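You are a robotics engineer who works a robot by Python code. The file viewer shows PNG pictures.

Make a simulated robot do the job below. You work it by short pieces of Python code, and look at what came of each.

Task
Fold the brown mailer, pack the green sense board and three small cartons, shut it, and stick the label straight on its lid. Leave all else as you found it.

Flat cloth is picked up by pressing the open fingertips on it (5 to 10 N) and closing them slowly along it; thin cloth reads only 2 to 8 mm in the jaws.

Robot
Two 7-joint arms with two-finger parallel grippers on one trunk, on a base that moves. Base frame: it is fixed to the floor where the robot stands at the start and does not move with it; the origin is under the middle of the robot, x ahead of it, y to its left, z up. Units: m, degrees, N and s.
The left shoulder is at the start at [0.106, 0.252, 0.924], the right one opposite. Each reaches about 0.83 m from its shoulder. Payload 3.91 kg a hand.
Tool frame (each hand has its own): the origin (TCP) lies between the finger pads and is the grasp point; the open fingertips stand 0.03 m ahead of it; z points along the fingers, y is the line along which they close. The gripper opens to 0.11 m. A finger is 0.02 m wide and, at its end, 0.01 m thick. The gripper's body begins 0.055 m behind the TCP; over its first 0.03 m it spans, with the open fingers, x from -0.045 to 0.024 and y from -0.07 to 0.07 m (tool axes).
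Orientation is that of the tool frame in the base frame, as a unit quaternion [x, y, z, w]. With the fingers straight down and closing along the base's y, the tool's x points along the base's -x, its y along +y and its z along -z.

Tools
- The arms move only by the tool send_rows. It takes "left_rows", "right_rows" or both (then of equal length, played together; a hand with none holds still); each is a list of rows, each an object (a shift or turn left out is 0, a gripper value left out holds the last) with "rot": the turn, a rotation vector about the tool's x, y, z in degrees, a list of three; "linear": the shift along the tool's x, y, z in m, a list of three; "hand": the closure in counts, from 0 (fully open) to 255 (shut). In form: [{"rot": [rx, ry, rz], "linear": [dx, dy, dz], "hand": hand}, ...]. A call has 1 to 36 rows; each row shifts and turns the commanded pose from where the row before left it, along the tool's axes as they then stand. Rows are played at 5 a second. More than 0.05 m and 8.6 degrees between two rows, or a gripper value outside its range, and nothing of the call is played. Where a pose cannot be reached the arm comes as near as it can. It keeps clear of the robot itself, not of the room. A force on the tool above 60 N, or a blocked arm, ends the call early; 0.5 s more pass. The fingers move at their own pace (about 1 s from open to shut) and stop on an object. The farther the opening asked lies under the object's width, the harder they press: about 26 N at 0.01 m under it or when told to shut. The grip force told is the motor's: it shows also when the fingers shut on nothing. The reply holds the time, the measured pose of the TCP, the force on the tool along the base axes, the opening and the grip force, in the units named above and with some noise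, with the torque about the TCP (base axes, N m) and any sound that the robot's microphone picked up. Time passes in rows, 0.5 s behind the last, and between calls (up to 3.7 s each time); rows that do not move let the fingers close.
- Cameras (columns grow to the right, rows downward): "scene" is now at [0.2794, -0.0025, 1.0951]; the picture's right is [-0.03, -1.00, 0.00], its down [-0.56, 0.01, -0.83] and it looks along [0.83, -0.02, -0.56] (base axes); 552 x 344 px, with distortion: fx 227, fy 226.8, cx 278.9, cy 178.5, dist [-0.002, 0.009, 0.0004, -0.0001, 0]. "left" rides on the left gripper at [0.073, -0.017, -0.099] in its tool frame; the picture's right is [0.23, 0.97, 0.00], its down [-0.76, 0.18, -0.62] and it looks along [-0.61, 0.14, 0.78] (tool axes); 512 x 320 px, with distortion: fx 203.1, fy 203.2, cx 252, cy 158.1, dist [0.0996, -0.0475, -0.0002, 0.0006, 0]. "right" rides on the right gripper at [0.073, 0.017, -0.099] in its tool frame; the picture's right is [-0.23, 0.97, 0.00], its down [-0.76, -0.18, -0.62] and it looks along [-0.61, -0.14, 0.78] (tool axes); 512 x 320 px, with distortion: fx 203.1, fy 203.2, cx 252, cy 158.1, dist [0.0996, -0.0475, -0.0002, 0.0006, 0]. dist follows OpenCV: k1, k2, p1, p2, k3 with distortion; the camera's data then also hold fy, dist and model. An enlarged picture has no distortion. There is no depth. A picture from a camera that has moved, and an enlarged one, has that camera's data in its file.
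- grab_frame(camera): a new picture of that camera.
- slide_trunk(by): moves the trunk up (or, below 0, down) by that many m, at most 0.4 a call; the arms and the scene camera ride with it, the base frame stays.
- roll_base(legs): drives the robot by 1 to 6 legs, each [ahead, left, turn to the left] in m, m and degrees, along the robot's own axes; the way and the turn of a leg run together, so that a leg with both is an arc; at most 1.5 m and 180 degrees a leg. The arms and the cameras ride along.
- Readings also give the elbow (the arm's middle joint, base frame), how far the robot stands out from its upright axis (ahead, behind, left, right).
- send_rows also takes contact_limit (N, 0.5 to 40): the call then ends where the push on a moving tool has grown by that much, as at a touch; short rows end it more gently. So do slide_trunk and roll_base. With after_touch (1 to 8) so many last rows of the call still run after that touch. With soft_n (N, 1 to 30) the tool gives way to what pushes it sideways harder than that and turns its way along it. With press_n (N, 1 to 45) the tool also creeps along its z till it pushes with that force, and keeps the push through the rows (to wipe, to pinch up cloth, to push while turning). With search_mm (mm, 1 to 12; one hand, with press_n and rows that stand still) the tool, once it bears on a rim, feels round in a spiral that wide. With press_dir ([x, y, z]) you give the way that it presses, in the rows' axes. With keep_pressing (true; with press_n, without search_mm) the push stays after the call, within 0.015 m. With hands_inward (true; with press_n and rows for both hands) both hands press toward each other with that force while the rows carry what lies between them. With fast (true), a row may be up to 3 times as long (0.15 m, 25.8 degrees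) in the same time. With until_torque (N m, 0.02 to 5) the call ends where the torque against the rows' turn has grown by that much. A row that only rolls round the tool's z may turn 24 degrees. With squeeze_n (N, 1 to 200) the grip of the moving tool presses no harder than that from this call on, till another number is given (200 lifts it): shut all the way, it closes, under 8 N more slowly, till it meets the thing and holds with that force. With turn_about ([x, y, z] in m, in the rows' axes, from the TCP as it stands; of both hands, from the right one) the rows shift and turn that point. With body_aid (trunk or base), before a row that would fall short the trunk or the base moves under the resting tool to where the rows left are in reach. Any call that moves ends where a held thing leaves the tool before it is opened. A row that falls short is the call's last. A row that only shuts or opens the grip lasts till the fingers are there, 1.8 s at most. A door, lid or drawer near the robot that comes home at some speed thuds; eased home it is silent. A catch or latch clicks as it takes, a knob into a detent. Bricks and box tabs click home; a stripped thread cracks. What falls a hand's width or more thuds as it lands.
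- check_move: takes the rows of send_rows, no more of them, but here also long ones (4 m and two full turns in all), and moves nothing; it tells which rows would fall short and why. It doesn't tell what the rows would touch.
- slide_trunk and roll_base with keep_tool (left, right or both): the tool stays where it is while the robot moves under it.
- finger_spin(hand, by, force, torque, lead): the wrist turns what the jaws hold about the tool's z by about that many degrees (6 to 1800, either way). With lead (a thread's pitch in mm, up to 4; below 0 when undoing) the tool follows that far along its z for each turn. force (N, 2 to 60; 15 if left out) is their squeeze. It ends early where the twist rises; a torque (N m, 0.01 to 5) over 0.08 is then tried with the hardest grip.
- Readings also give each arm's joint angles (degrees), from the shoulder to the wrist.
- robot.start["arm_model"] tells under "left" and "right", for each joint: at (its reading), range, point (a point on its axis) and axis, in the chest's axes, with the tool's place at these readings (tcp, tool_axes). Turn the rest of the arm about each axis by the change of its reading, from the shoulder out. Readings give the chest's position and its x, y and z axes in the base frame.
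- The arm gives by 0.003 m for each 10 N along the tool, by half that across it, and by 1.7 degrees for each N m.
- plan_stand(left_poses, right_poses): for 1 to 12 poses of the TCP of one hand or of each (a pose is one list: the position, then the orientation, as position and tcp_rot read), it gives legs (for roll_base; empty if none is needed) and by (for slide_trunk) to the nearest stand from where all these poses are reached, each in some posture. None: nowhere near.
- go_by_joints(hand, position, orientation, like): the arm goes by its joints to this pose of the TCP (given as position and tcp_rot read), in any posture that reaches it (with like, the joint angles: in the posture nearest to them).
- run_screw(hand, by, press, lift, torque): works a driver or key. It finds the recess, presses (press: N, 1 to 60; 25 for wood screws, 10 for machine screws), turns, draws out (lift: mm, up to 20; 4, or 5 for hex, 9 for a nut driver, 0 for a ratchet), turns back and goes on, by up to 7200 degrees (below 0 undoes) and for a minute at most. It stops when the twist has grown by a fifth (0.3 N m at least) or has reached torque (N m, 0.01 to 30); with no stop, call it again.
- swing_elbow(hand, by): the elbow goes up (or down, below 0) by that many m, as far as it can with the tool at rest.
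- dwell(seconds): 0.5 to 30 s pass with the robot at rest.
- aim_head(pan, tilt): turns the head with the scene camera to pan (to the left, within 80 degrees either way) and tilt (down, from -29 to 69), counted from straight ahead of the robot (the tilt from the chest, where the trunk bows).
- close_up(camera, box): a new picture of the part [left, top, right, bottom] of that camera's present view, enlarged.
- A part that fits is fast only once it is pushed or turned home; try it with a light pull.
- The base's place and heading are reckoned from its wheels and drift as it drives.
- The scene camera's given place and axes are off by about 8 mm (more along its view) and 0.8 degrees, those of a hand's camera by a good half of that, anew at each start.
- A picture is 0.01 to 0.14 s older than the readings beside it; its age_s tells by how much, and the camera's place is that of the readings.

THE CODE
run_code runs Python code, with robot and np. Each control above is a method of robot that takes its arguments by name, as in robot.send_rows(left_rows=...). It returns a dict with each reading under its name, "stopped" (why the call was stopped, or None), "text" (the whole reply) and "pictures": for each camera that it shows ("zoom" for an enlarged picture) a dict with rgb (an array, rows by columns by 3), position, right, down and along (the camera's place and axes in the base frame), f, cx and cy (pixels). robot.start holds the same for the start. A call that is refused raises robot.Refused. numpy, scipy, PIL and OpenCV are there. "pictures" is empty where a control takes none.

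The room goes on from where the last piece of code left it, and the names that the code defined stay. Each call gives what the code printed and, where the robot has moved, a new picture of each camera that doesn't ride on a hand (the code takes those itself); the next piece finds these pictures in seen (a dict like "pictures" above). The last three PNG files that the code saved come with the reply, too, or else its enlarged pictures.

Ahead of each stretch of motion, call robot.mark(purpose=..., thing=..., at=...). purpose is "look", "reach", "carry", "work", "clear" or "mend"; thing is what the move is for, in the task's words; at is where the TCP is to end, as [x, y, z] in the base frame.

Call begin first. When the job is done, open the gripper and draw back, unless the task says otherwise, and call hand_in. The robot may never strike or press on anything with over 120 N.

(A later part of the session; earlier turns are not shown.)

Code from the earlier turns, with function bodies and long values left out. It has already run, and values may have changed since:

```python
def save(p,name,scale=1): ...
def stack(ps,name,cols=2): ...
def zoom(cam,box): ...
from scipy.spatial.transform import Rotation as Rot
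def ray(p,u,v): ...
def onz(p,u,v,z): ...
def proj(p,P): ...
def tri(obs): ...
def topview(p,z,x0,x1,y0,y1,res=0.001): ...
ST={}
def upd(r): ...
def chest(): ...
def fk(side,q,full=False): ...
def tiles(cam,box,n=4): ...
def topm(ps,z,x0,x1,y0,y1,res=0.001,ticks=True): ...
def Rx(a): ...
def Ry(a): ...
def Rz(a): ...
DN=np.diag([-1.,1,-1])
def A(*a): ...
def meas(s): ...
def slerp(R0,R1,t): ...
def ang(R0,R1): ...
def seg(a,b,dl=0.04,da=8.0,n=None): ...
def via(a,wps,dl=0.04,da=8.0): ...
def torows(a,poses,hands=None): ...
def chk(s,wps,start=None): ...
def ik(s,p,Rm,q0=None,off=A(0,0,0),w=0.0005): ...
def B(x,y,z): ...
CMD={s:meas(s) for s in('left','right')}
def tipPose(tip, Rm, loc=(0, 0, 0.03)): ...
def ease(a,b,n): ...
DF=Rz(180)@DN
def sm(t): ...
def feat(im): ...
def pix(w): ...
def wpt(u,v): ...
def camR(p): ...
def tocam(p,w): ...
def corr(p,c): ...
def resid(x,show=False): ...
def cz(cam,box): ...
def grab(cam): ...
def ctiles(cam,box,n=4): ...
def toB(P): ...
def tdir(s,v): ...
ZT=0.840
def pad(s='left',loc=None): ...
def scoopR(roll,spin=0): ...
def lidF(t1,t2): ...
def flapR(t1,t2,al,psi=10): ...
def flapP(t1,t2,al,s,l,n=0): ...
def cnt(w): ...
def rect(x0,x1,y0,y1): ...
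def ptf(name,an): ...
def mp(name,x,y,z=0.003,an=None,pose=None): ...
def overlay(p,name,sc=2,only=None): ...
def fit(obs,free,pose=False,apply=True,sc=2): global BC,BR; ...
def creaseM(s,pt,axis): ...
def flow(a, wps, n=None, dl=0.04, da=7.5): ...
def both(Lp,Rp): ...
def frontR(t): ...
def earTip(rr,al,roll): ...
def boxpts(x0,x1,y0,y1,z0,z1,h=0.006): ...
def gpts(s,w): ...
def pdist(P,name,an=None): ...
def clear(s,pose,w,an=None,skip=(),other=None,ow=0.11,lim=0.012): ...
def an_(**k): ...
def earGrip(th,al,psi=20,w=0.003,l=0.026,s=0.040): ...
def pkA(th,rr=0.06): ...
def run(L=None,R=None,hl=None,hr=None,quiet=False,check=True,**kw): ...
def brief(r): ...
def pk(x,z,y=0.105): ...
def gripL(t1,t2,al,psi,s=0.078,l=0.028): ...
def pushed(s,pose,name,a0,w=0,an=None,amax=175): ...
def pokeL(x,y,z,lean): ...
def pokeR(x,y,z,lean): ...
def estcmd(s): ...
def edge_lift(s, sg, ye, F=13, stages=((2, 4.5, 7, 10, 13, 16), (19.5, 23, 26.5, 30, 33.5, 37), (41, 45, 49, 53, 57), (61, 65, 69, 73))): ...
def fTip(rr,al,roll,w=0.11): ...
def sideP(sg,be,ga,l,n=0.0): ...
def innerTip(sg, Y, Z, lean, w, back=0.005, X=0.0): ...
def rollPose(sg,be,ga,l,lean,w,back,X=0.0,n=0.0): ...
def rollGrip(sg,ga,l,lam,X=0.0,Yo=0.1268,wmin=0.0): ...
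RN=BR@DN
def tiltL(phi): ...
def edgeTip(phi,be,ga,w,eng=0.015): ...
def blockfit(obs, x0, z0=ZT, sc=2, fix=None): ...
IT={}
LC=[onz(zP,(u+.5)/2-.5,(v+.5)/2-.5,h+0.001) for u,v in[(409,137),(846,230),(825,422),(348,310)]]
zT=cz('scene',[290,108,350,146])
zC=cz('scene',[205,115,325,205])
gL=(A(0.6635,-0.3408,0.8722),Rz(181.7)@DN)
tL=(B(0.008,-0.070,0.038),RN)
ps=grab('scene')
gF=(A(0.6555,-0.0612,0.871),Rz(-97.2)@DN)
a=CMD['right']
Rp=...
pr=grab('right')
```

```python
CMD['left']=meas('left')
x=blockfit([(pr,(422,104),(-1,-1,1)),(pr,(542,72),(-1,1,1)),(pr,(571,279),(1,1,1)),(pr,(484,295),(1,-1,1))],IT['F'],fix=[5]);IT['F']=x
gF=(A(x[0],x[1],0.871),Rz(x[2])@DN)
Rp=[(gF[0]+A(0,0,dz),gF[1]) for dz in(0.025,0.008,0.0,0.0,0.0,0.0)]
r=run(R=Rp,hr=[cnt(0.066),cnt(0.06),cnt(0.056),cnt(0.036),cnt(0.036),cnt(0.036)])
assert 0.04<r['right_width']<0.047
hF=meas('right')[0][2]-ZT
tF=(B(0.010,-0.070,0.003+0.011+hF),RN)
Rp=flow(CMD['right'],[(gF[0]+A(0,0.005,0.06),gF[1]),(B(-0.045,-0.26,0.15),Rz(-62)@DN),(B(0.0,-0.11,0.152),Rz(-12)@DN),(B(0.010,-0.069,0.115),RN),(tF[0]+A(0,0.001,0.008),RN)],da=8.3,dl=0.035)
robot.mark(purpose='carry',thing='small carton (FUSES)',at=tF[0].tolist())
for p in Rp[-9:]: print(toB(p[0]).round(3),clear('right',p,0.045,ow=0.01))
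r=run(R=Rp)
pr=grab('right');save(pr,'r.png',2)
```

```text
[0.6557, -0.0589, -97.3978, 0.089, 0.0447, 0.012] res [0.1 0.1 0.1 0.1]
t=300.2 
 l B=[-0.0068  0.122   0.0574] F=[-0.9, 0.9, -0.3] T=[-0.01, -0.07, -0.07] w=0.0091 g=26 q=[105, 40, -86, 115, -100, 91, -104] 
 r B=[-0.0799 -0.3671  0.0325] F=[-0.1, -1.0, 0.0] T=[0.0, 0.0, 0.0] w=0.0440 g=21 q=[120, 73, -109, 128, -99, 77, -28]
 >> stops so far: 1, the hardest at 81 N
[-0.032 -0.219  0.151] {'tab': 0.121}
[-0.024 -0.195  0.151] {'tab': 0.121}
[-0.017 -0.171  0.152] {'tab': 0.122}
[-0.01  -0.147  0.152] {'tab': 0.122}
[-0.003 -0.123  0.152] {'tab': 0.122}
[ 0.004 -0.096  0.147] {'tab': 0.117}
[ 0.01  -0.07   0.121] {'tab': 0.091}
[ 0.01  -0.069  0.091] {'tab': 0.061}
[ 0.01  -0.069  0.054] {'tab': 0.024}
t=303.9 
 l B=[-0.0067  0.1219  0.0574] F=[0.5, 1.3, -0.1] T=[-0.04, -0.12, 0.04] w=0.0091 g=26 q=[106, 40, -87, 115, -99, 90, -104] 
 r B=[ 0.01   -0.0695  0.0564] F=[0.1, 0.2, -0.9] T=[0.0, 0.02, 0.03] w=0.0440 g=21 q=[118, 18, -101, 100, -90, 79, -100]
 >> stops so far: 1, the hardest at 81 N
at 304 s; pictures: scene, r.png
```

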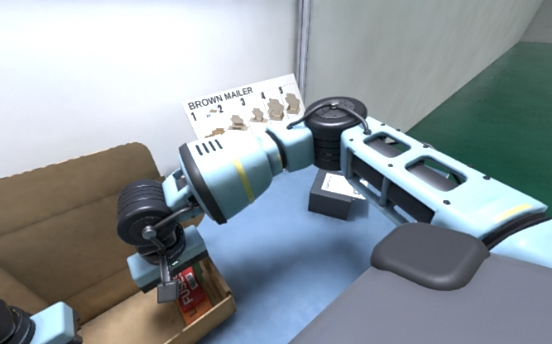

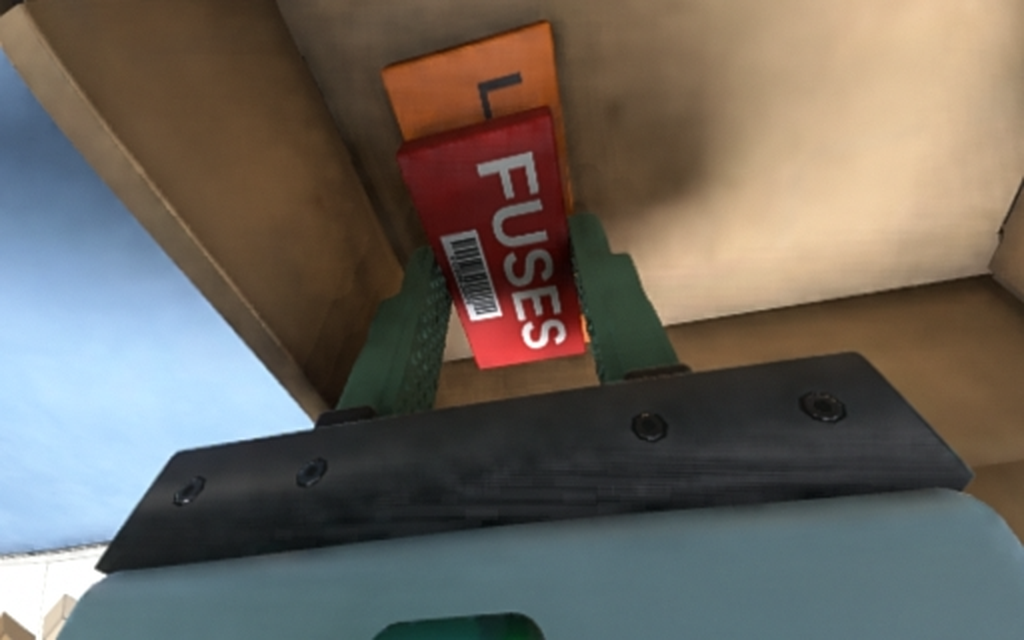

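```python
o2=lambda p,u,v,z:onz(p,(u+.5)/2-.5,(v+.5)/2-.5,z)
print('T bottom',o2(zT,577,516,ZT),o2(zT,712,443,ZT))
for h in(0.012,0.014): print(h,[o2(zT,u,v,ZT+h).round(4).tolist() for u,v in[(580,476),(717,403),(355,255),(399,400)]])
print('right edge',o2(zT,345,219,ZT),o2(zT,1104,513,ZT))
print('corner',o2(ps,897,347,ZT),o2(ps,835,440,ZT))
print('card',o2(zC,258,672,ZT),o2(zC,961,283,ZT),o2(zC,28,455,ZT))
print([l for l in robot.start['text'].split('\n') if 'stands' in l or 'base' in l.lower()][:6])
print(robot.plan_stand(right_poses=[list(A(1.11,-0.5,0.87))+list(Rot.from_matrix(Ry(-25)@DF).as_quat())])['text'])
```

```text
T bottom [ 1.0437 -0.4685  0.84  ] [ 1.0493 -0.5221  0.84  ]
0.012 [[1.0423, -0.4662, 0.852], [1.0479, -0.5201, 0.852], [1.1644, -0.5095, 0.852], [1.0977, -0.4603, 0.852]]
0.014 [[1.0398, -0.4632, 0.854], [1.0454, -0.5169, 0.854], [1.1613, -0.5063, 0.854], [1.0949, -0.4573, 0.854]]
right edge [ 1.2009 -0.5421  0.84  ] [ 0.9659 -0.5687  0.84  ]
corner [ 0.5863 -0.6192  0.84  ] [ 0.5479 -0.3285  0.84  ]
card [0.9325 0.0517 0.84  ] [ 0.963  -0.3658  0.84  ] [1.1212 0.0677 0.84  ]
['stands out: [0.53, 0.324, 0.444, 0.556]']
legs: [[0.15, -0.375, 0.0], [0.0, 0.0, 15.0]]
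by: 0.0
at 304 s; pictures: scene
```

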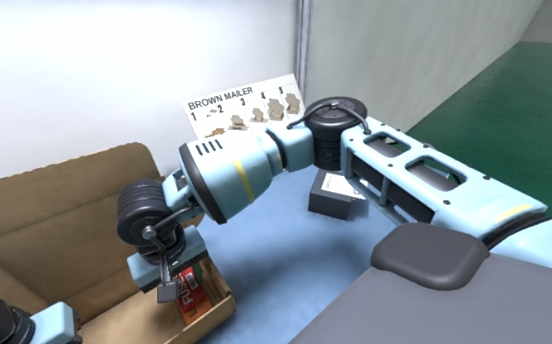

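```python
r=run(R=seg(CMD['right'],(tF[0]+A(0,0.001,-0.004),RN),dl=0.003),contact_limit=4)
assert toB(meas('right')[0])[2]<0.05
a=CMD['right'];CMD['left']=meas('left');l=CMD['left']
Rp=[a,a,(a[0]+A(0,0,0.015),RN)];Rp+=flow(Rp[-1],[(B(0.008,-0.07,0.115),RN),(B(-0.03,-0.15,0.17),Rz(-35)@DN),(A(0.64,-0.02,1.03),Rz(-100)@DN)],da=8.3)
Lp=[l,l,(l[0]+A(0,0,0.012),RN)];Lp+=flow(Lp[-1],[(B(-0.008,0.122,0.125),RN),(B(-0.05,0.128,0.165),RN),(A(0.60,0.45,1.02),RN)],n=len(Rp)-3)
robot.mark(purpose='clear',thing='small carton (FUSES)',at=Rp[-1][0].tolist())
r=run(L=Lp,R=Rp,hl=cnt(0.032),hr=[cnt(0.053)]*6+[cnt(0.08)])
ps=grab('scene');pl=grab('left');save(ps,'s.png',2);save(pl,'l.png',2)
```

```text
t=305.3 
 l B=[-0.0068  0.122   0.0574] F=[0.5, 1.6, 1.2] T=[-0.01, -0.25, 0.01] w=0.0091 g=26 q=[106, 40, -87, 115, -100, 90, -104] 
 r B=[ 0.0112 -0.0706  0.0487] F=[-0.4, 0.0, 0.9] T=[0.0, -0.02, 0.04] w=0.0440 g=22 q=[117, 18, -102, 99, -91, 79, -100]
 >> stops so far: 1, the hardest at 81 N | stopped in row 4 (right hand): the force on the tool changed by as much as was asked; the commanded pose now lies on the row's line, as far along as the tool got
t=309.4 
 l B=[-0.1297  0.1441  0.1799] F=[-0.3, -0.1, -0.4] T=[0.02, 0.01, 0.0] w=0.0318 g=0 q=[117, 48, -75, 140, -78, 100, -86] 
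 r B=[-0.0965 -0.3264  0.1893] F=[-0.5, -0.3, -0.4] T=[0.0, 0.02, 0.02] w=0.0801 g=0 q=[137, 70, -97, 133, -76, 94, -17]
 >> stops so far: 1, the hardest at 81 N
at 309 s; pictures: scene, s.png, l.png
```

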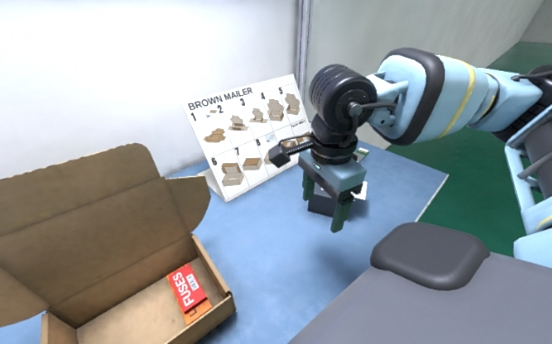

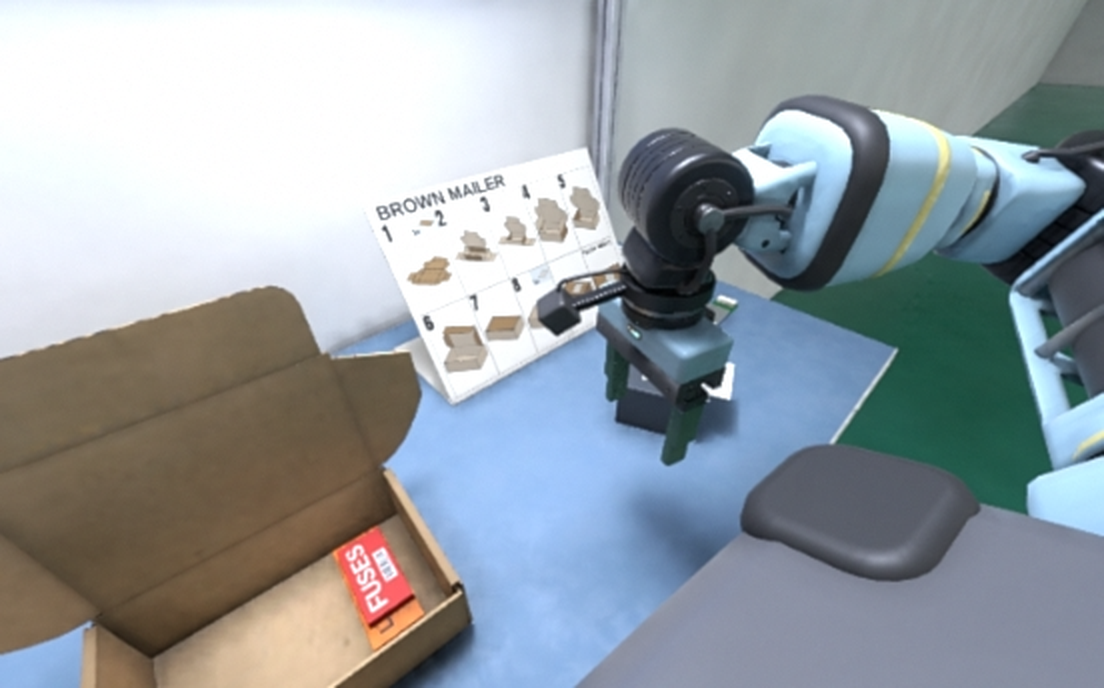

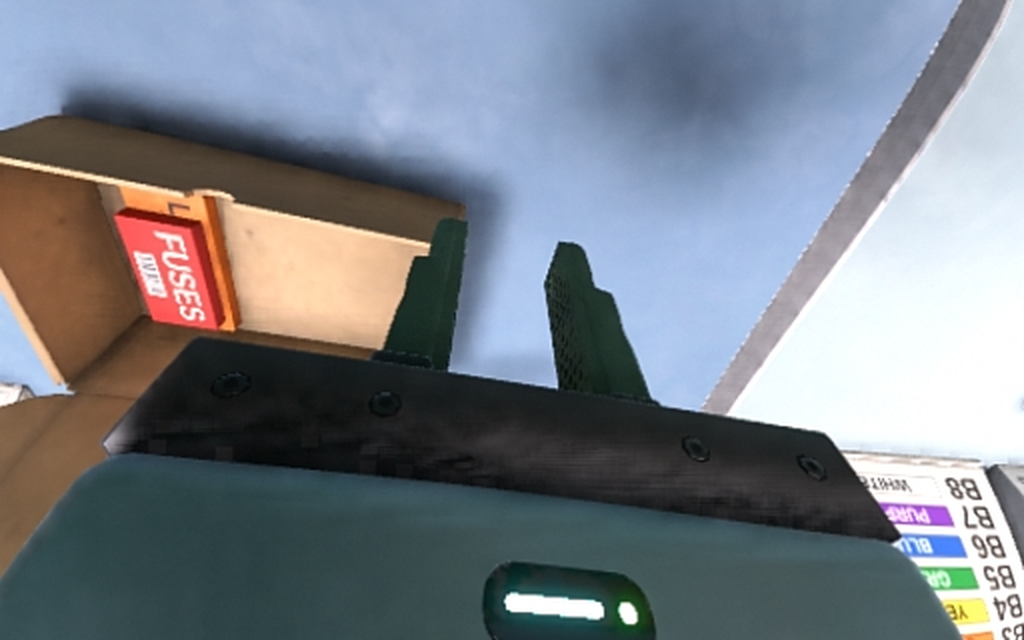

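```python
print(ST['left_elbow'],ST['right_elbow'],ST['robot x, y, heading'],ST['stands out'])
def legto(x,y,h):
    x0,y0,h0=ST['robot x, y, heading'];th=h-h0;d=Rz(-h0-th/2)@A(x-x0,y-y0,0);k=np.sinc(np.radians(th/2)/np.pi)
    return [float(d[0]/k),float(d[1]/k),float(th)]
leg=legto(0.32,-0.17,15);print(leg)
assert ST['left_elbow'][0]<0.68
robot.mark(purpose='reach',thing='small carton (THERMAL PADS)',at=[1.11,-0.49,0.87])
r=upd(robot.roll_base(legs=[leg]));brief(r);print(r['robot x, y, heading'],r['right_position'],r['left_position'])
CMD['left']=meas('left');CMD['right']=meas('right')
ps=grab('scene');save(ps,'s.png',2)
```

```text
[0.5902, 0.7516, 1.1521] [0.4747, -0.28, 1.1878] [0.279, 0.2734, -0.3] [0.421, 0.289, 0.548, 0.621]
[-0.016108938325935587, -0.4463267258268678, 15.3]
t=313.9 
 l B=[-0.1511 -0.2251  0.1793] F=[-0.1, 0.0, 0.3] T=[-0.01, 0.02, 0.0] w=0.0318 g=0 q=[117, 48, -75, 140, -78, 100, -86] 
 r B=[ 0.0068 -0.6695  0.1899] F=[0.0, 0.2, -0.1] T=[0.0, -0.01, 0.0] w=0.0801 g=0 q=[137, 70, -97, 133, -76, 94, -17]
 >> stops so far: 1, the hardest at 81 N
[0.3195, -0.171, 15.2] [0.7461, -0.3625, 1.0299] [0.5829, 0.0799, 1.0193]
at 314 s; pictures: scene, s.png
```

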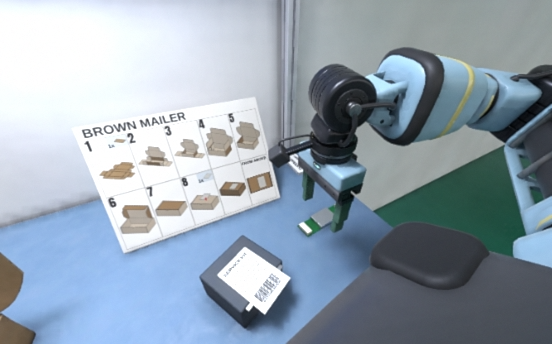

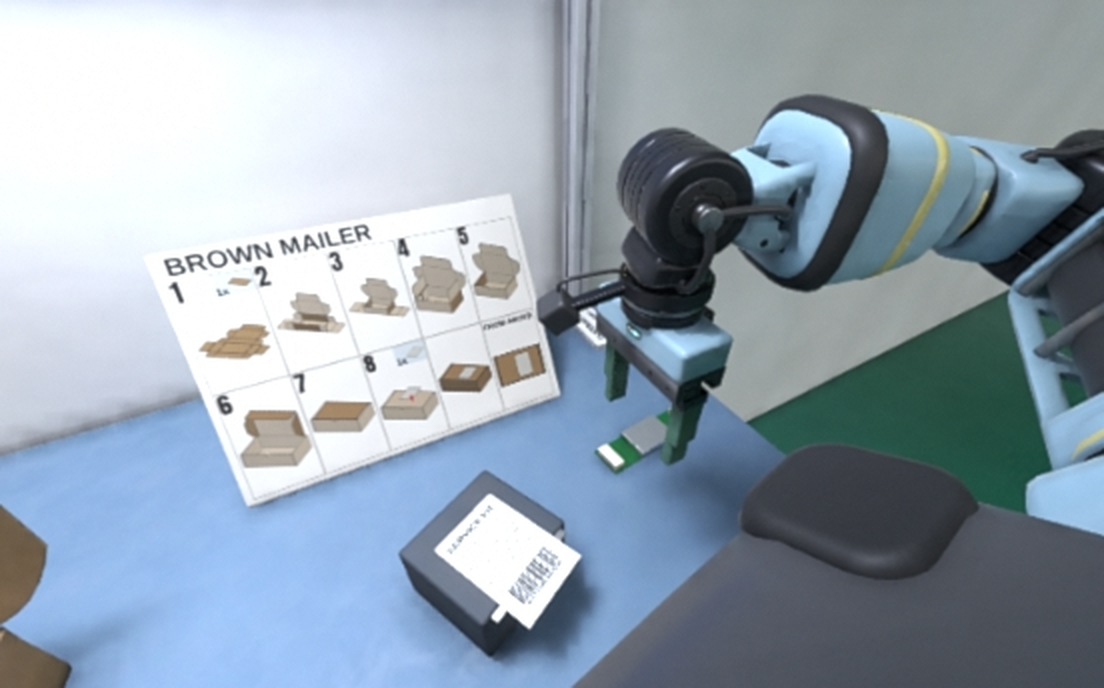

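```python
print('label',[o2(ps,u,v,0.9133).round(4).tolist() for u,v in[(490,494),(582,556),(528,628),(434,543)]]);print(np.round(LC,4).tolist())
print('card',o2(ps,250,505,ZT),o2(ps,560,397,ZT),'back edge',o2(ps,0,455,ZT),o2(ps,195,400,ZT))
z=cz('scene',[262,130,332,185]);save(z,'z.png',2)
a=CMD['right']
def RT(psi,yaw=5.5): return Rz(yaw)@Ry(-psi)@DF
gT=tipPose(A(1.112,-0.489,0.845),RT(18))
print(gT[0],gT[1][:,2],gT[1][:,0]);print([np.round(v,3).tolist() for v in ik('right',*gT)])
pre=(gT[0]+A(-0.035,-0.003,0.065),gT[1])
Rp=flow(a,[(A(0.88,-0.48,1.0),Rz(55)@Ry(-6)@DF),pre],da=8.3)
print(len(Rp),chk('right',Rp+seg(pre,gT))['text'])
q=None
for p in Rp[::2]+[gT]:
    q,e,_,el=ik('right',*p,q0=q);g=p[0]+np.vstack(gpts('right',0.08))@p[1].T;k=g[:,0]>0.93
    print(p[0].round(3),q.round(0),el.round(2),'max y of hand beyond x=.93',g[k,1].max().round(3) if k.any() else None,'max x',g[:,0].max().round(3))
```

```text
label [[0.7878, -0.2161, 0.9133], [0.6898, -0.2766, 0.9133], [0.6513, -0.2098, 0.9133], [0.7559, -0.152, 0.9133]]
[[0.7866, -0.2121, 0.9133], [0.689, -0.2711, 0.9133], [0.649, -0.2062, 0.9133], [0.7469, -0.1471, 0.9133]]
card [0.9373 0.0485 0.84  ] [ 0.9653 -0.3695  0.84  ] back edge [1.1535 0.3588 0.84  ] [1.1757 0.1452 0.84  ]
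[ 1.1028 -0.4899  0.8735] [ 0.3076  0.0296 -0.9511] [0.9467 0.0912 0.309 ]
[[112.121, 45.442, -101.746, 45.645, -84.967, 59.718, 10.361], 0.0, 0.0, [0.746, -0.543, 1.117]]
12 every row is in reach
[ 0.77  -0.393  1.026] [136.  74. -98. 129. -78.  95. -18.] [ 0.63 -0.67  1.18] max y of hand beyond x=.93 None max x 0.831
[ 0.819 -0.447  1.015] [135.  79. -99. 119. -82.  93. -18.] [ 0.61 -0.69  1.17] max y of hand beyond x=.93 None max x 0.883
[ 0.871 -0.478  1.002] [ 133.   78. -100.  107.  -84.   89.  -14.] [ 0.62 -0.68  1.16] max y of hand beyond x=.93 -0.409 max x 0.952
[ 0.925 -0.485  0.988] [ 130.   74. -101.   97.  -86.   83.   -5.] [ 0.64 -0.67  1.16] max y of hand beyond x=.93 -0.425 max x 1.013
[ 0.98 -0.49  0.97] [ 127.   68. -102.   86.  -88.   76.    5.] [ 0.67 -0.65  1.16] max y of hand beyond x=.93 -0.432 max x 1.067
[ 1.038 -0.493  0.95 ] [ 123.   60. -102.   73.  -90.   69.   15.] [ 0.7  -0.62  1.16] max y of hand beyond x=.93 -0.434 max x 1.117
[ 1.103 -0.49   0.874] [ 112.   46. -101.   46.  -86.   60.   10.] [ 0.75 -0.54  1.12] max y of hand beyond x=.93 -0.432 max x 1.175
at 314 s; pictures: scene, z.png
```

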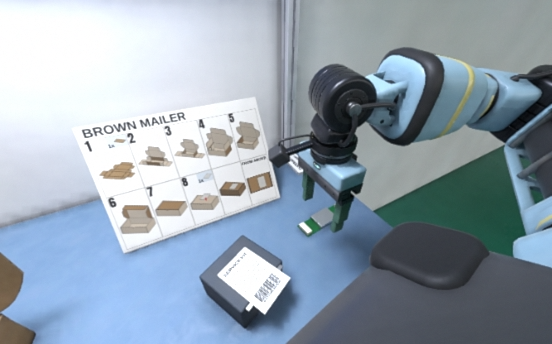

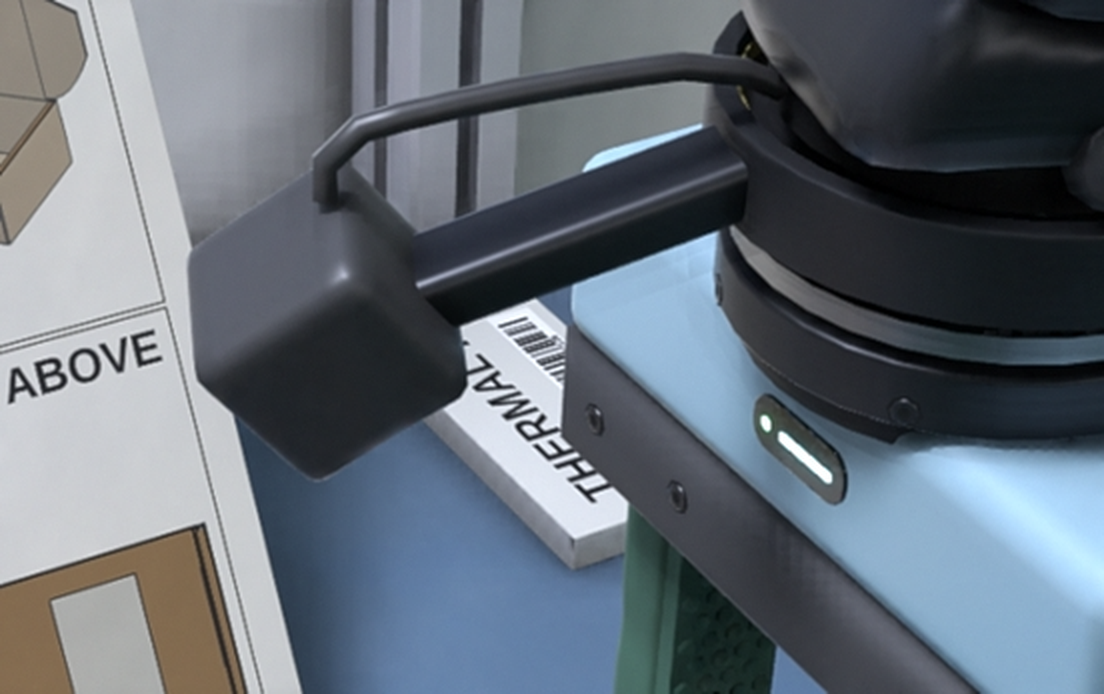

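```python
robot.mark(purpose='reach',thing='small carton (THERMAL PADS)',at=gT[0].tolist())
r=run(R=Rp)
pr=grab('right');ps=grab('scene');save(pr,'r.png',2);save(ps,'s.png',2)
```

```text
t=316.9 
 l B=[-0.151  -0.2254  0.1794] F=[-0.7, -0.2, -0.1] T=[-0.02, 0.0, 0.02] w=0.0318 g=0 q=[117, 47, -74, 140, -77, 100, -86] 
 r B=[ 0.3261 -0.8033  0.0973] F=[-0.2, 0.0, 0.1] T=[0.0, 0.01, 0.02] w=0.0801 g=0 q=[122, 56, -103, 65, -90, 66, 20]
 >> stops so far: 1, the hardest at 81 N
at 317 s; pictures: scene, r.png, s.png
```

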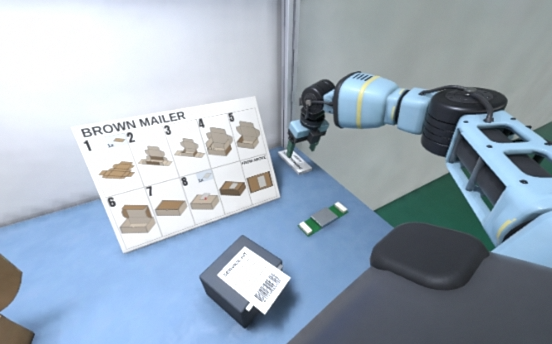

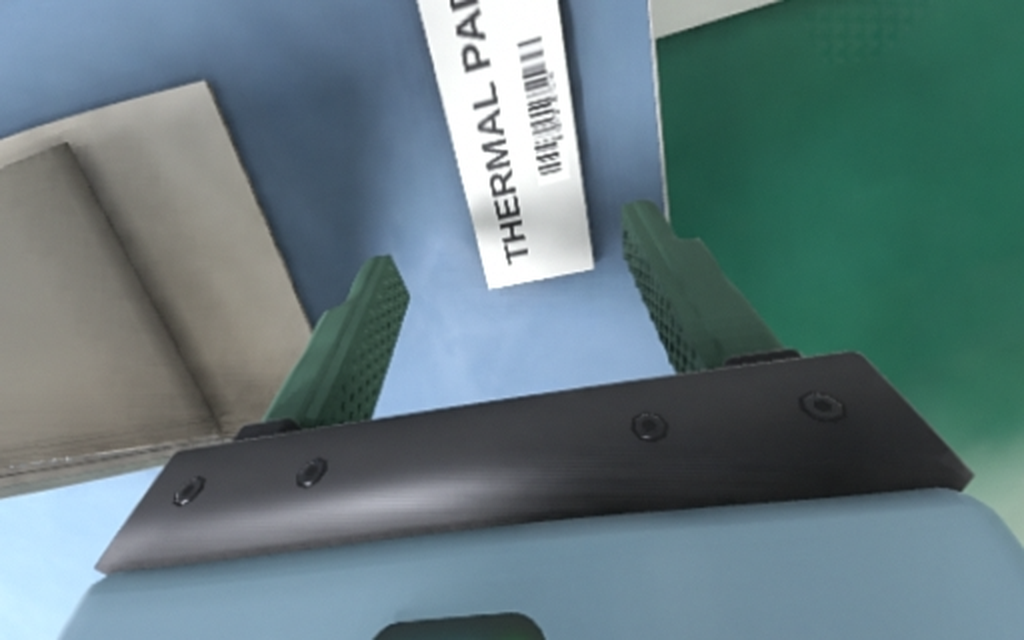

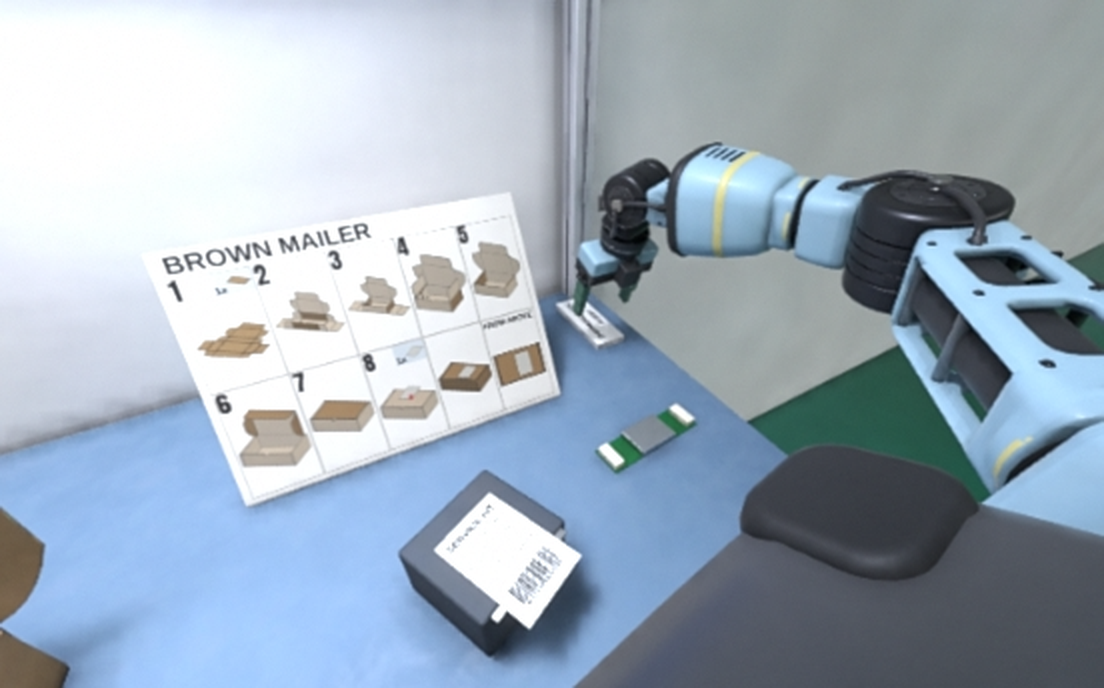

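```python
z=cz('scene',[266,138,326,180]);save(z,'z.png',2)
zB2=cz('scene',[290,196,356,240]);save(zB2,'zB.png',2)
print([o2(pr,u,v,ZT+0.011).round(4).tolist() for u,v in[(489,289),(594,268),(417,0),(558,0)]])
```

```text
[[1.0497, -0.4731, 0.851], [1.0555, -0.5272, 0.851], [1.1726, -0.4605, 0.851], [1.1647, -0.5164, 0.851]]
at 317 s; pictures: z.png, zB.png
```

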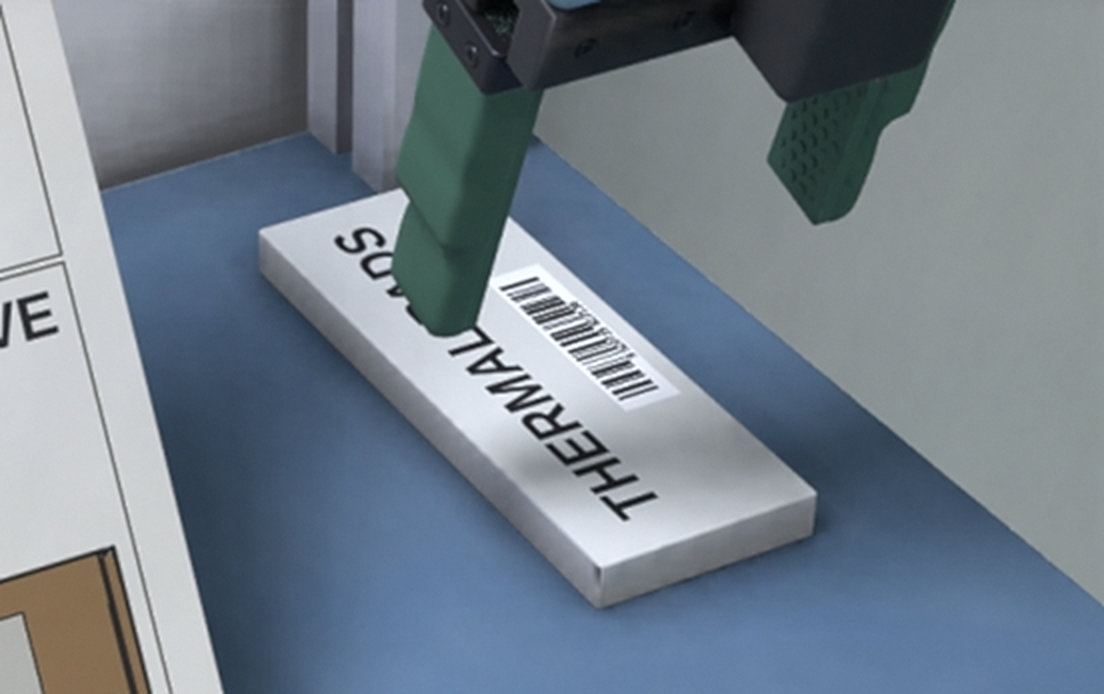

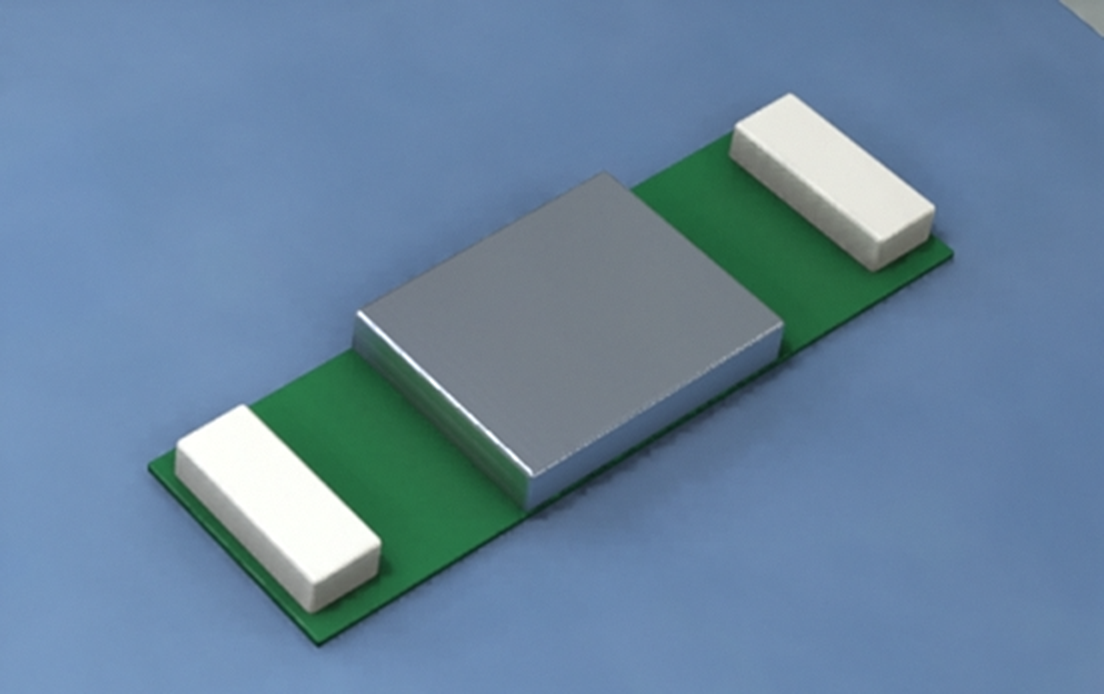

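```python
xT=blockfit([(z,(259,231),(1,1,1)),(z,(598,569),(-1,1,1)),(z,(818,492),(-1,-1,1)),(z,(600,610),(-1,1,0)),(z,(813,533),(-1,-1,0)),(z,(260,272),(1,1,0))],[1.12,-.49,5.5,.15,.054,.011])
xB=blockfit([(zB2,(147,466),(-1,1,1)),(zB2,(319,640),(-1,-1,1)),(zB2,(954,252),(1,-1,1))],IT['B'],fix=[5])
print('post',o2(z,375,190,ZT),o2(z,335,153,ZT))
cT=A(1.0526,-0.5001,0)+Rz(5.75)@A(xT[3]/2,0,0);print(cT)
for psi in(10,13,16,18):
    g=tipPose(cT+A(0,0,0.845),RT(psi,5.75));print(psi,[np.round(v,3).tolist() for v in ik('right',*g)],chk('right',seg(CMD['right'],g))['text'][:80])
```

```text
[1.1223, -0.4932, 5.9349, 0.1486, 0.0546, 0.011] res [0.2 0.5 0.1 0.5 0.2 0.2]
[0.8414, -0.4484, -78.002, 0.1493, 0.0443, 0.0016] res [0.3 0.3 0.1]
post [ 1.2162 -0.4982  0.84  ] [ 1.236  -0.4961  0.84  ]
[ 1.1265 -0.4927  0.    ]
10 [[110.002, 28.432, -101.386, 10.731, -75.382, 70.213, -9.085], 0.006, 1.639, [0.774, -0.449, 1.099]] right hand would fall short: row 3 (row 3: the arm is stretched; short by 0.012 
13 [[109.368, 28.768, -97.054, 10.8, -78.736, 68.943, -9.448], 0.001, 0.136, [0.774, -0.451, 1.098]] every row is in reach
16 [[110.513, 38.288, -98.23, 30.334, -82.336, 63.945, 1.093], 0.0, 0.0, [0.762, -0.505, 1.106]] every row is in reach
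18 [[110.945, 41.32, -99.192, 36.451, -83.501, 61.086, 4.51], 0.0, 0.0, [0.756, -0.522, 1.109]] every row is in reach
at 317 s; pictures: scene
```

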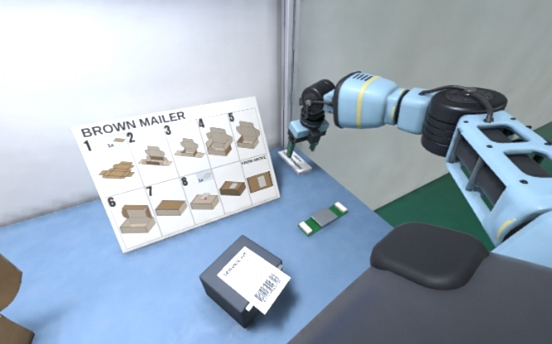

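```python
gT=tipPose(A(1.126,-0.4927,0.8442),RT(18,5.75))
Rp=[(gT[0]+A(dx,0,dz),gT[1]) for dx,dz in[(-0.022,0.042),(-0.008,0.02),(-0.002,0.006),(0,0),(0,0),(0,0),(0,0)]]
r=run(R=Rp,hr=[cnt(0.08),cnt(0.074),cnt(0.07),cnt(0.066),cnt(0.045),cnt(0.045),cnt(0.045)])
P,Rm=meas('right');print(P+Rm@A(0,0,.03))
pr=grab('right');z=cz('scene',[266,138,326,180]);save(pr,'r.png',2);save(z,'z.png',2)
```

```text
t=319.1 
 l B=[-0.1508 -0.2252  0.1792] F=[-0.4, -1.1, -0.2] T=[-0.01, -0.02, -0.01] w=0.0318 g=0 q=[117, 47, -74, 140, -77, 100, -86] 
 r B=[ 0.3747 -0.8046  0.0312] F=[0.3, -1.1, -0.3] T=[-0.05, 0.04, 0.03] w=0.0544 g=24 q=[111, 42, -100, 38, -84, 61, 5]
 >> stops so far: 1, the hardest at 81 N
[ 1.1249 -0.4923  0.8427]
at 319 s; pictures: scene, r.png, z.png
```

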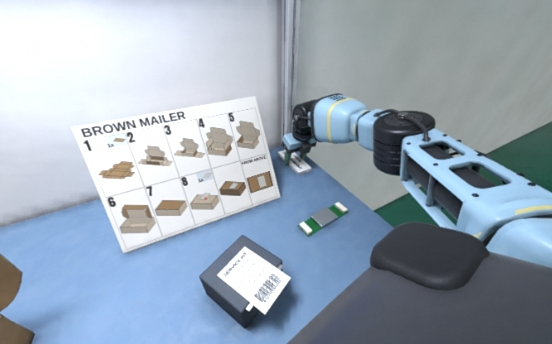

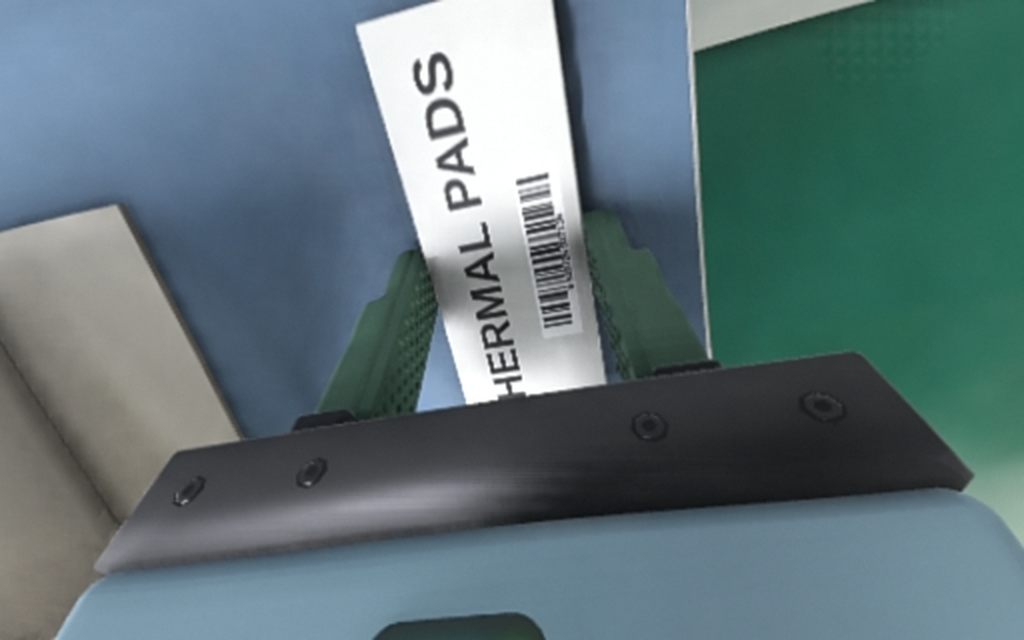

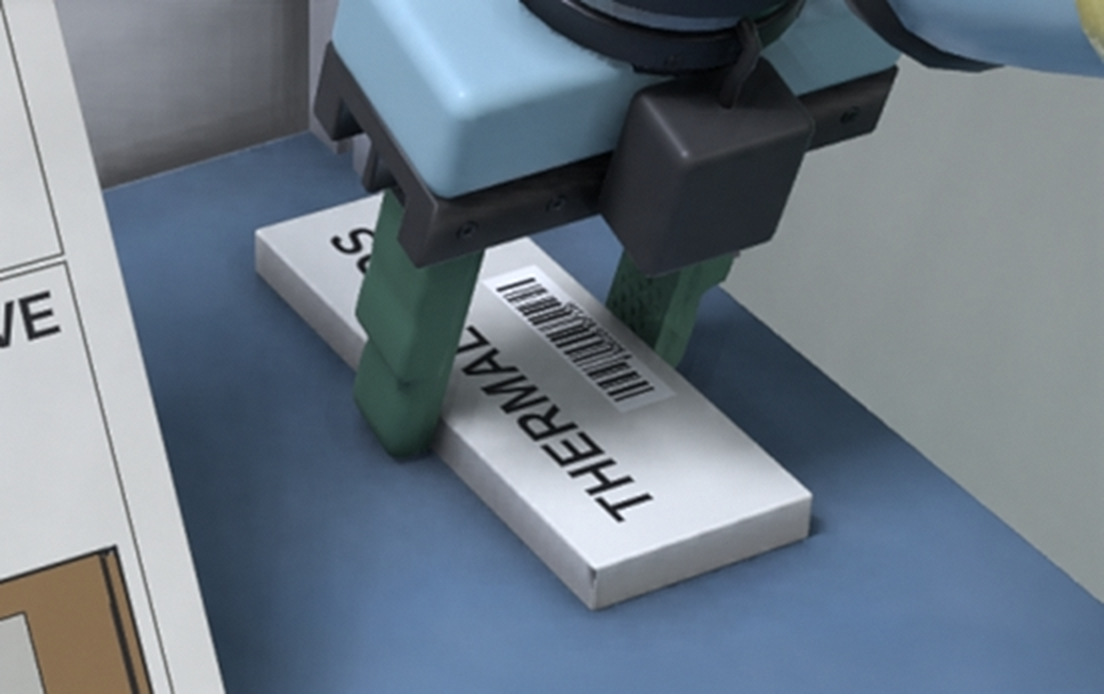

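```python
tipT=meas('right')[0]+meas('right')[1]@A(0,0,.03);hT=tipT[2]-ZT
Rp=flow(CMD['right'],[(gT[0]+A(-0.008,-0.001,0.025),gT[1]),(A(1.0,-0.50,0.96),RT(18,5.75)),(A(0.86,-0.48,1.0),RT(18,22)),(A(0.75,-0.37,1.02),RT(18,65))],da=8.0)
print(len(Rp));robot.mark(purpose='carry',thing='small carton (THERMAL PADS)',at=B(0,0.03,0.035).tolist())
r=run(R=Rp)
assert r['right_width']>0.05
leg=legto(0.278,0.252,0);print(leg)
r=upd(robot.roll_base(legs=[leg]));brief(r);print(r['robot x, y, heading'],r['right_position'],r['left_position'])
CMD['left']=meas('left');CMD['right']=meas('right')
r=upd(robot.aim_head(pan=3,tilt=45))
ps=grab('scene');pr=grab('right');overlay(ps,'s.png');save(pr,'r.png',2)
```

```text
13
t=322.2 
 l B=[-0.1494 -0.2262  0.1796] F=[-0.1, -0.1, -0.2] T=[0.01, -0.02, 0.01] w=0.0318 g=0 q=[116, 48, -75, 140, -78, 100, -86] 
 r B=[ 0.0104 -0.6783  0.179 ] F=[0.4, 0.2, -0.8] T=[-0.01, 0.01, 0.0] w=0.0544 g=24 q=[129, 84, -92, 138, -82, 79, 5]
 >> stops so far: 1, the hardest at 81 N
[0.014766375829418511, 0.42613367790226375, -15.2]
t=326.2 
 l B=[-0.1299  0.1189  0.1798] F=[0.0, -0.4, 0.9] T=[-0.04, -0.02, 0.04] w=0.0318 g=0 q=[116, 48, -75, 140, -78, 100, -86] 
 r B=[-0.0931 -0.3586  0.1803] F=[-0.3, 0.4, -1.2] T=[-0.04, 0.0, 0.02] w=0.0544 g=24 q=[129, 84, -92, 138, -82, 79, 5]
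 >> stops so far: 1, the hardest at 81 N
[0.2775, 0.25, -0.2] [0.6425, -0.0529, 1.0203] [0.5999, 0.4241, 1.0198]
at 328 s; pictures: scene, s.png, r.png
```

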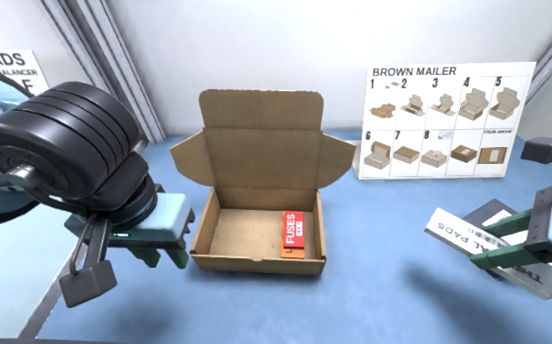

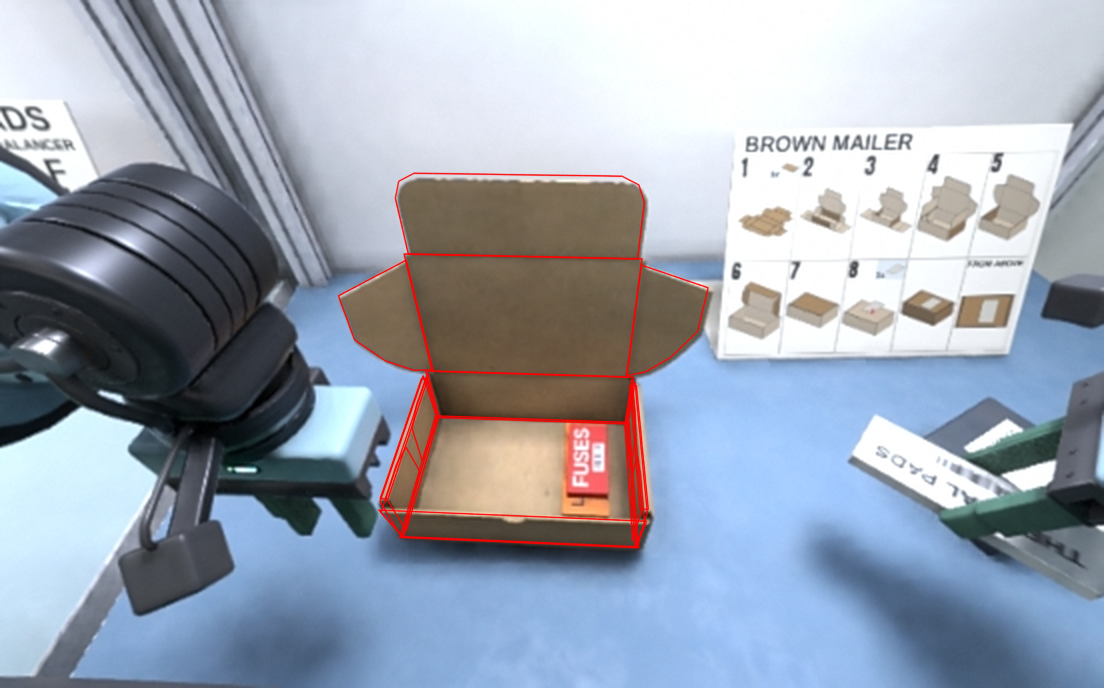

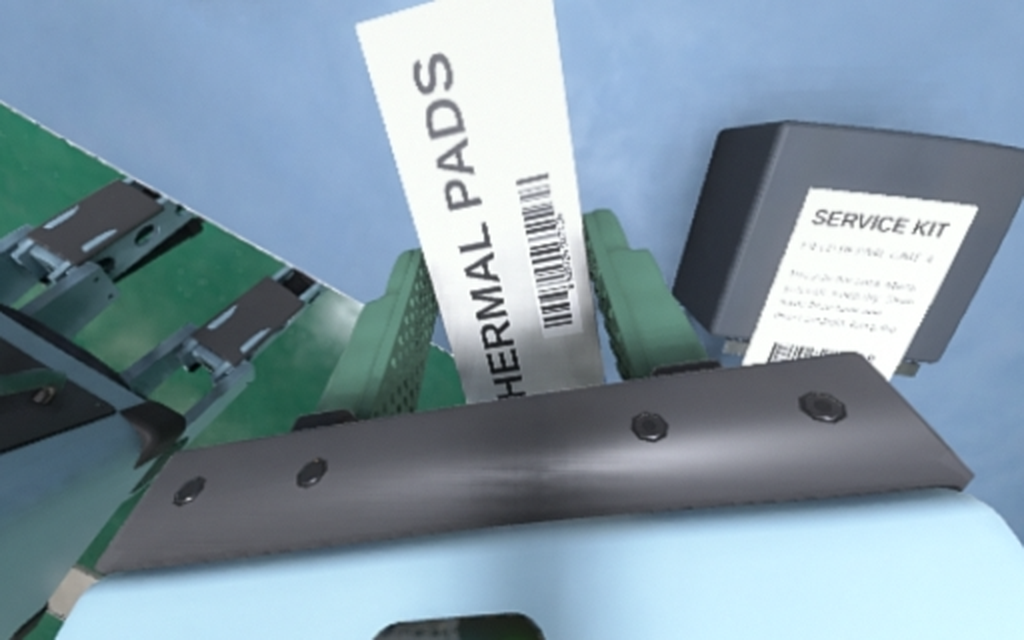

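```python
z1=cz('scene',[180,175,340,285]);z2=cz('scene',[160,80,365,200]);pl=grab('left')
save(z1,'z1.png',2);save(z2,'z2.png',2);overlay(pl,'l.png')
```

```text
at 328 s; pictures: z1.png, z2.png, l.png
```

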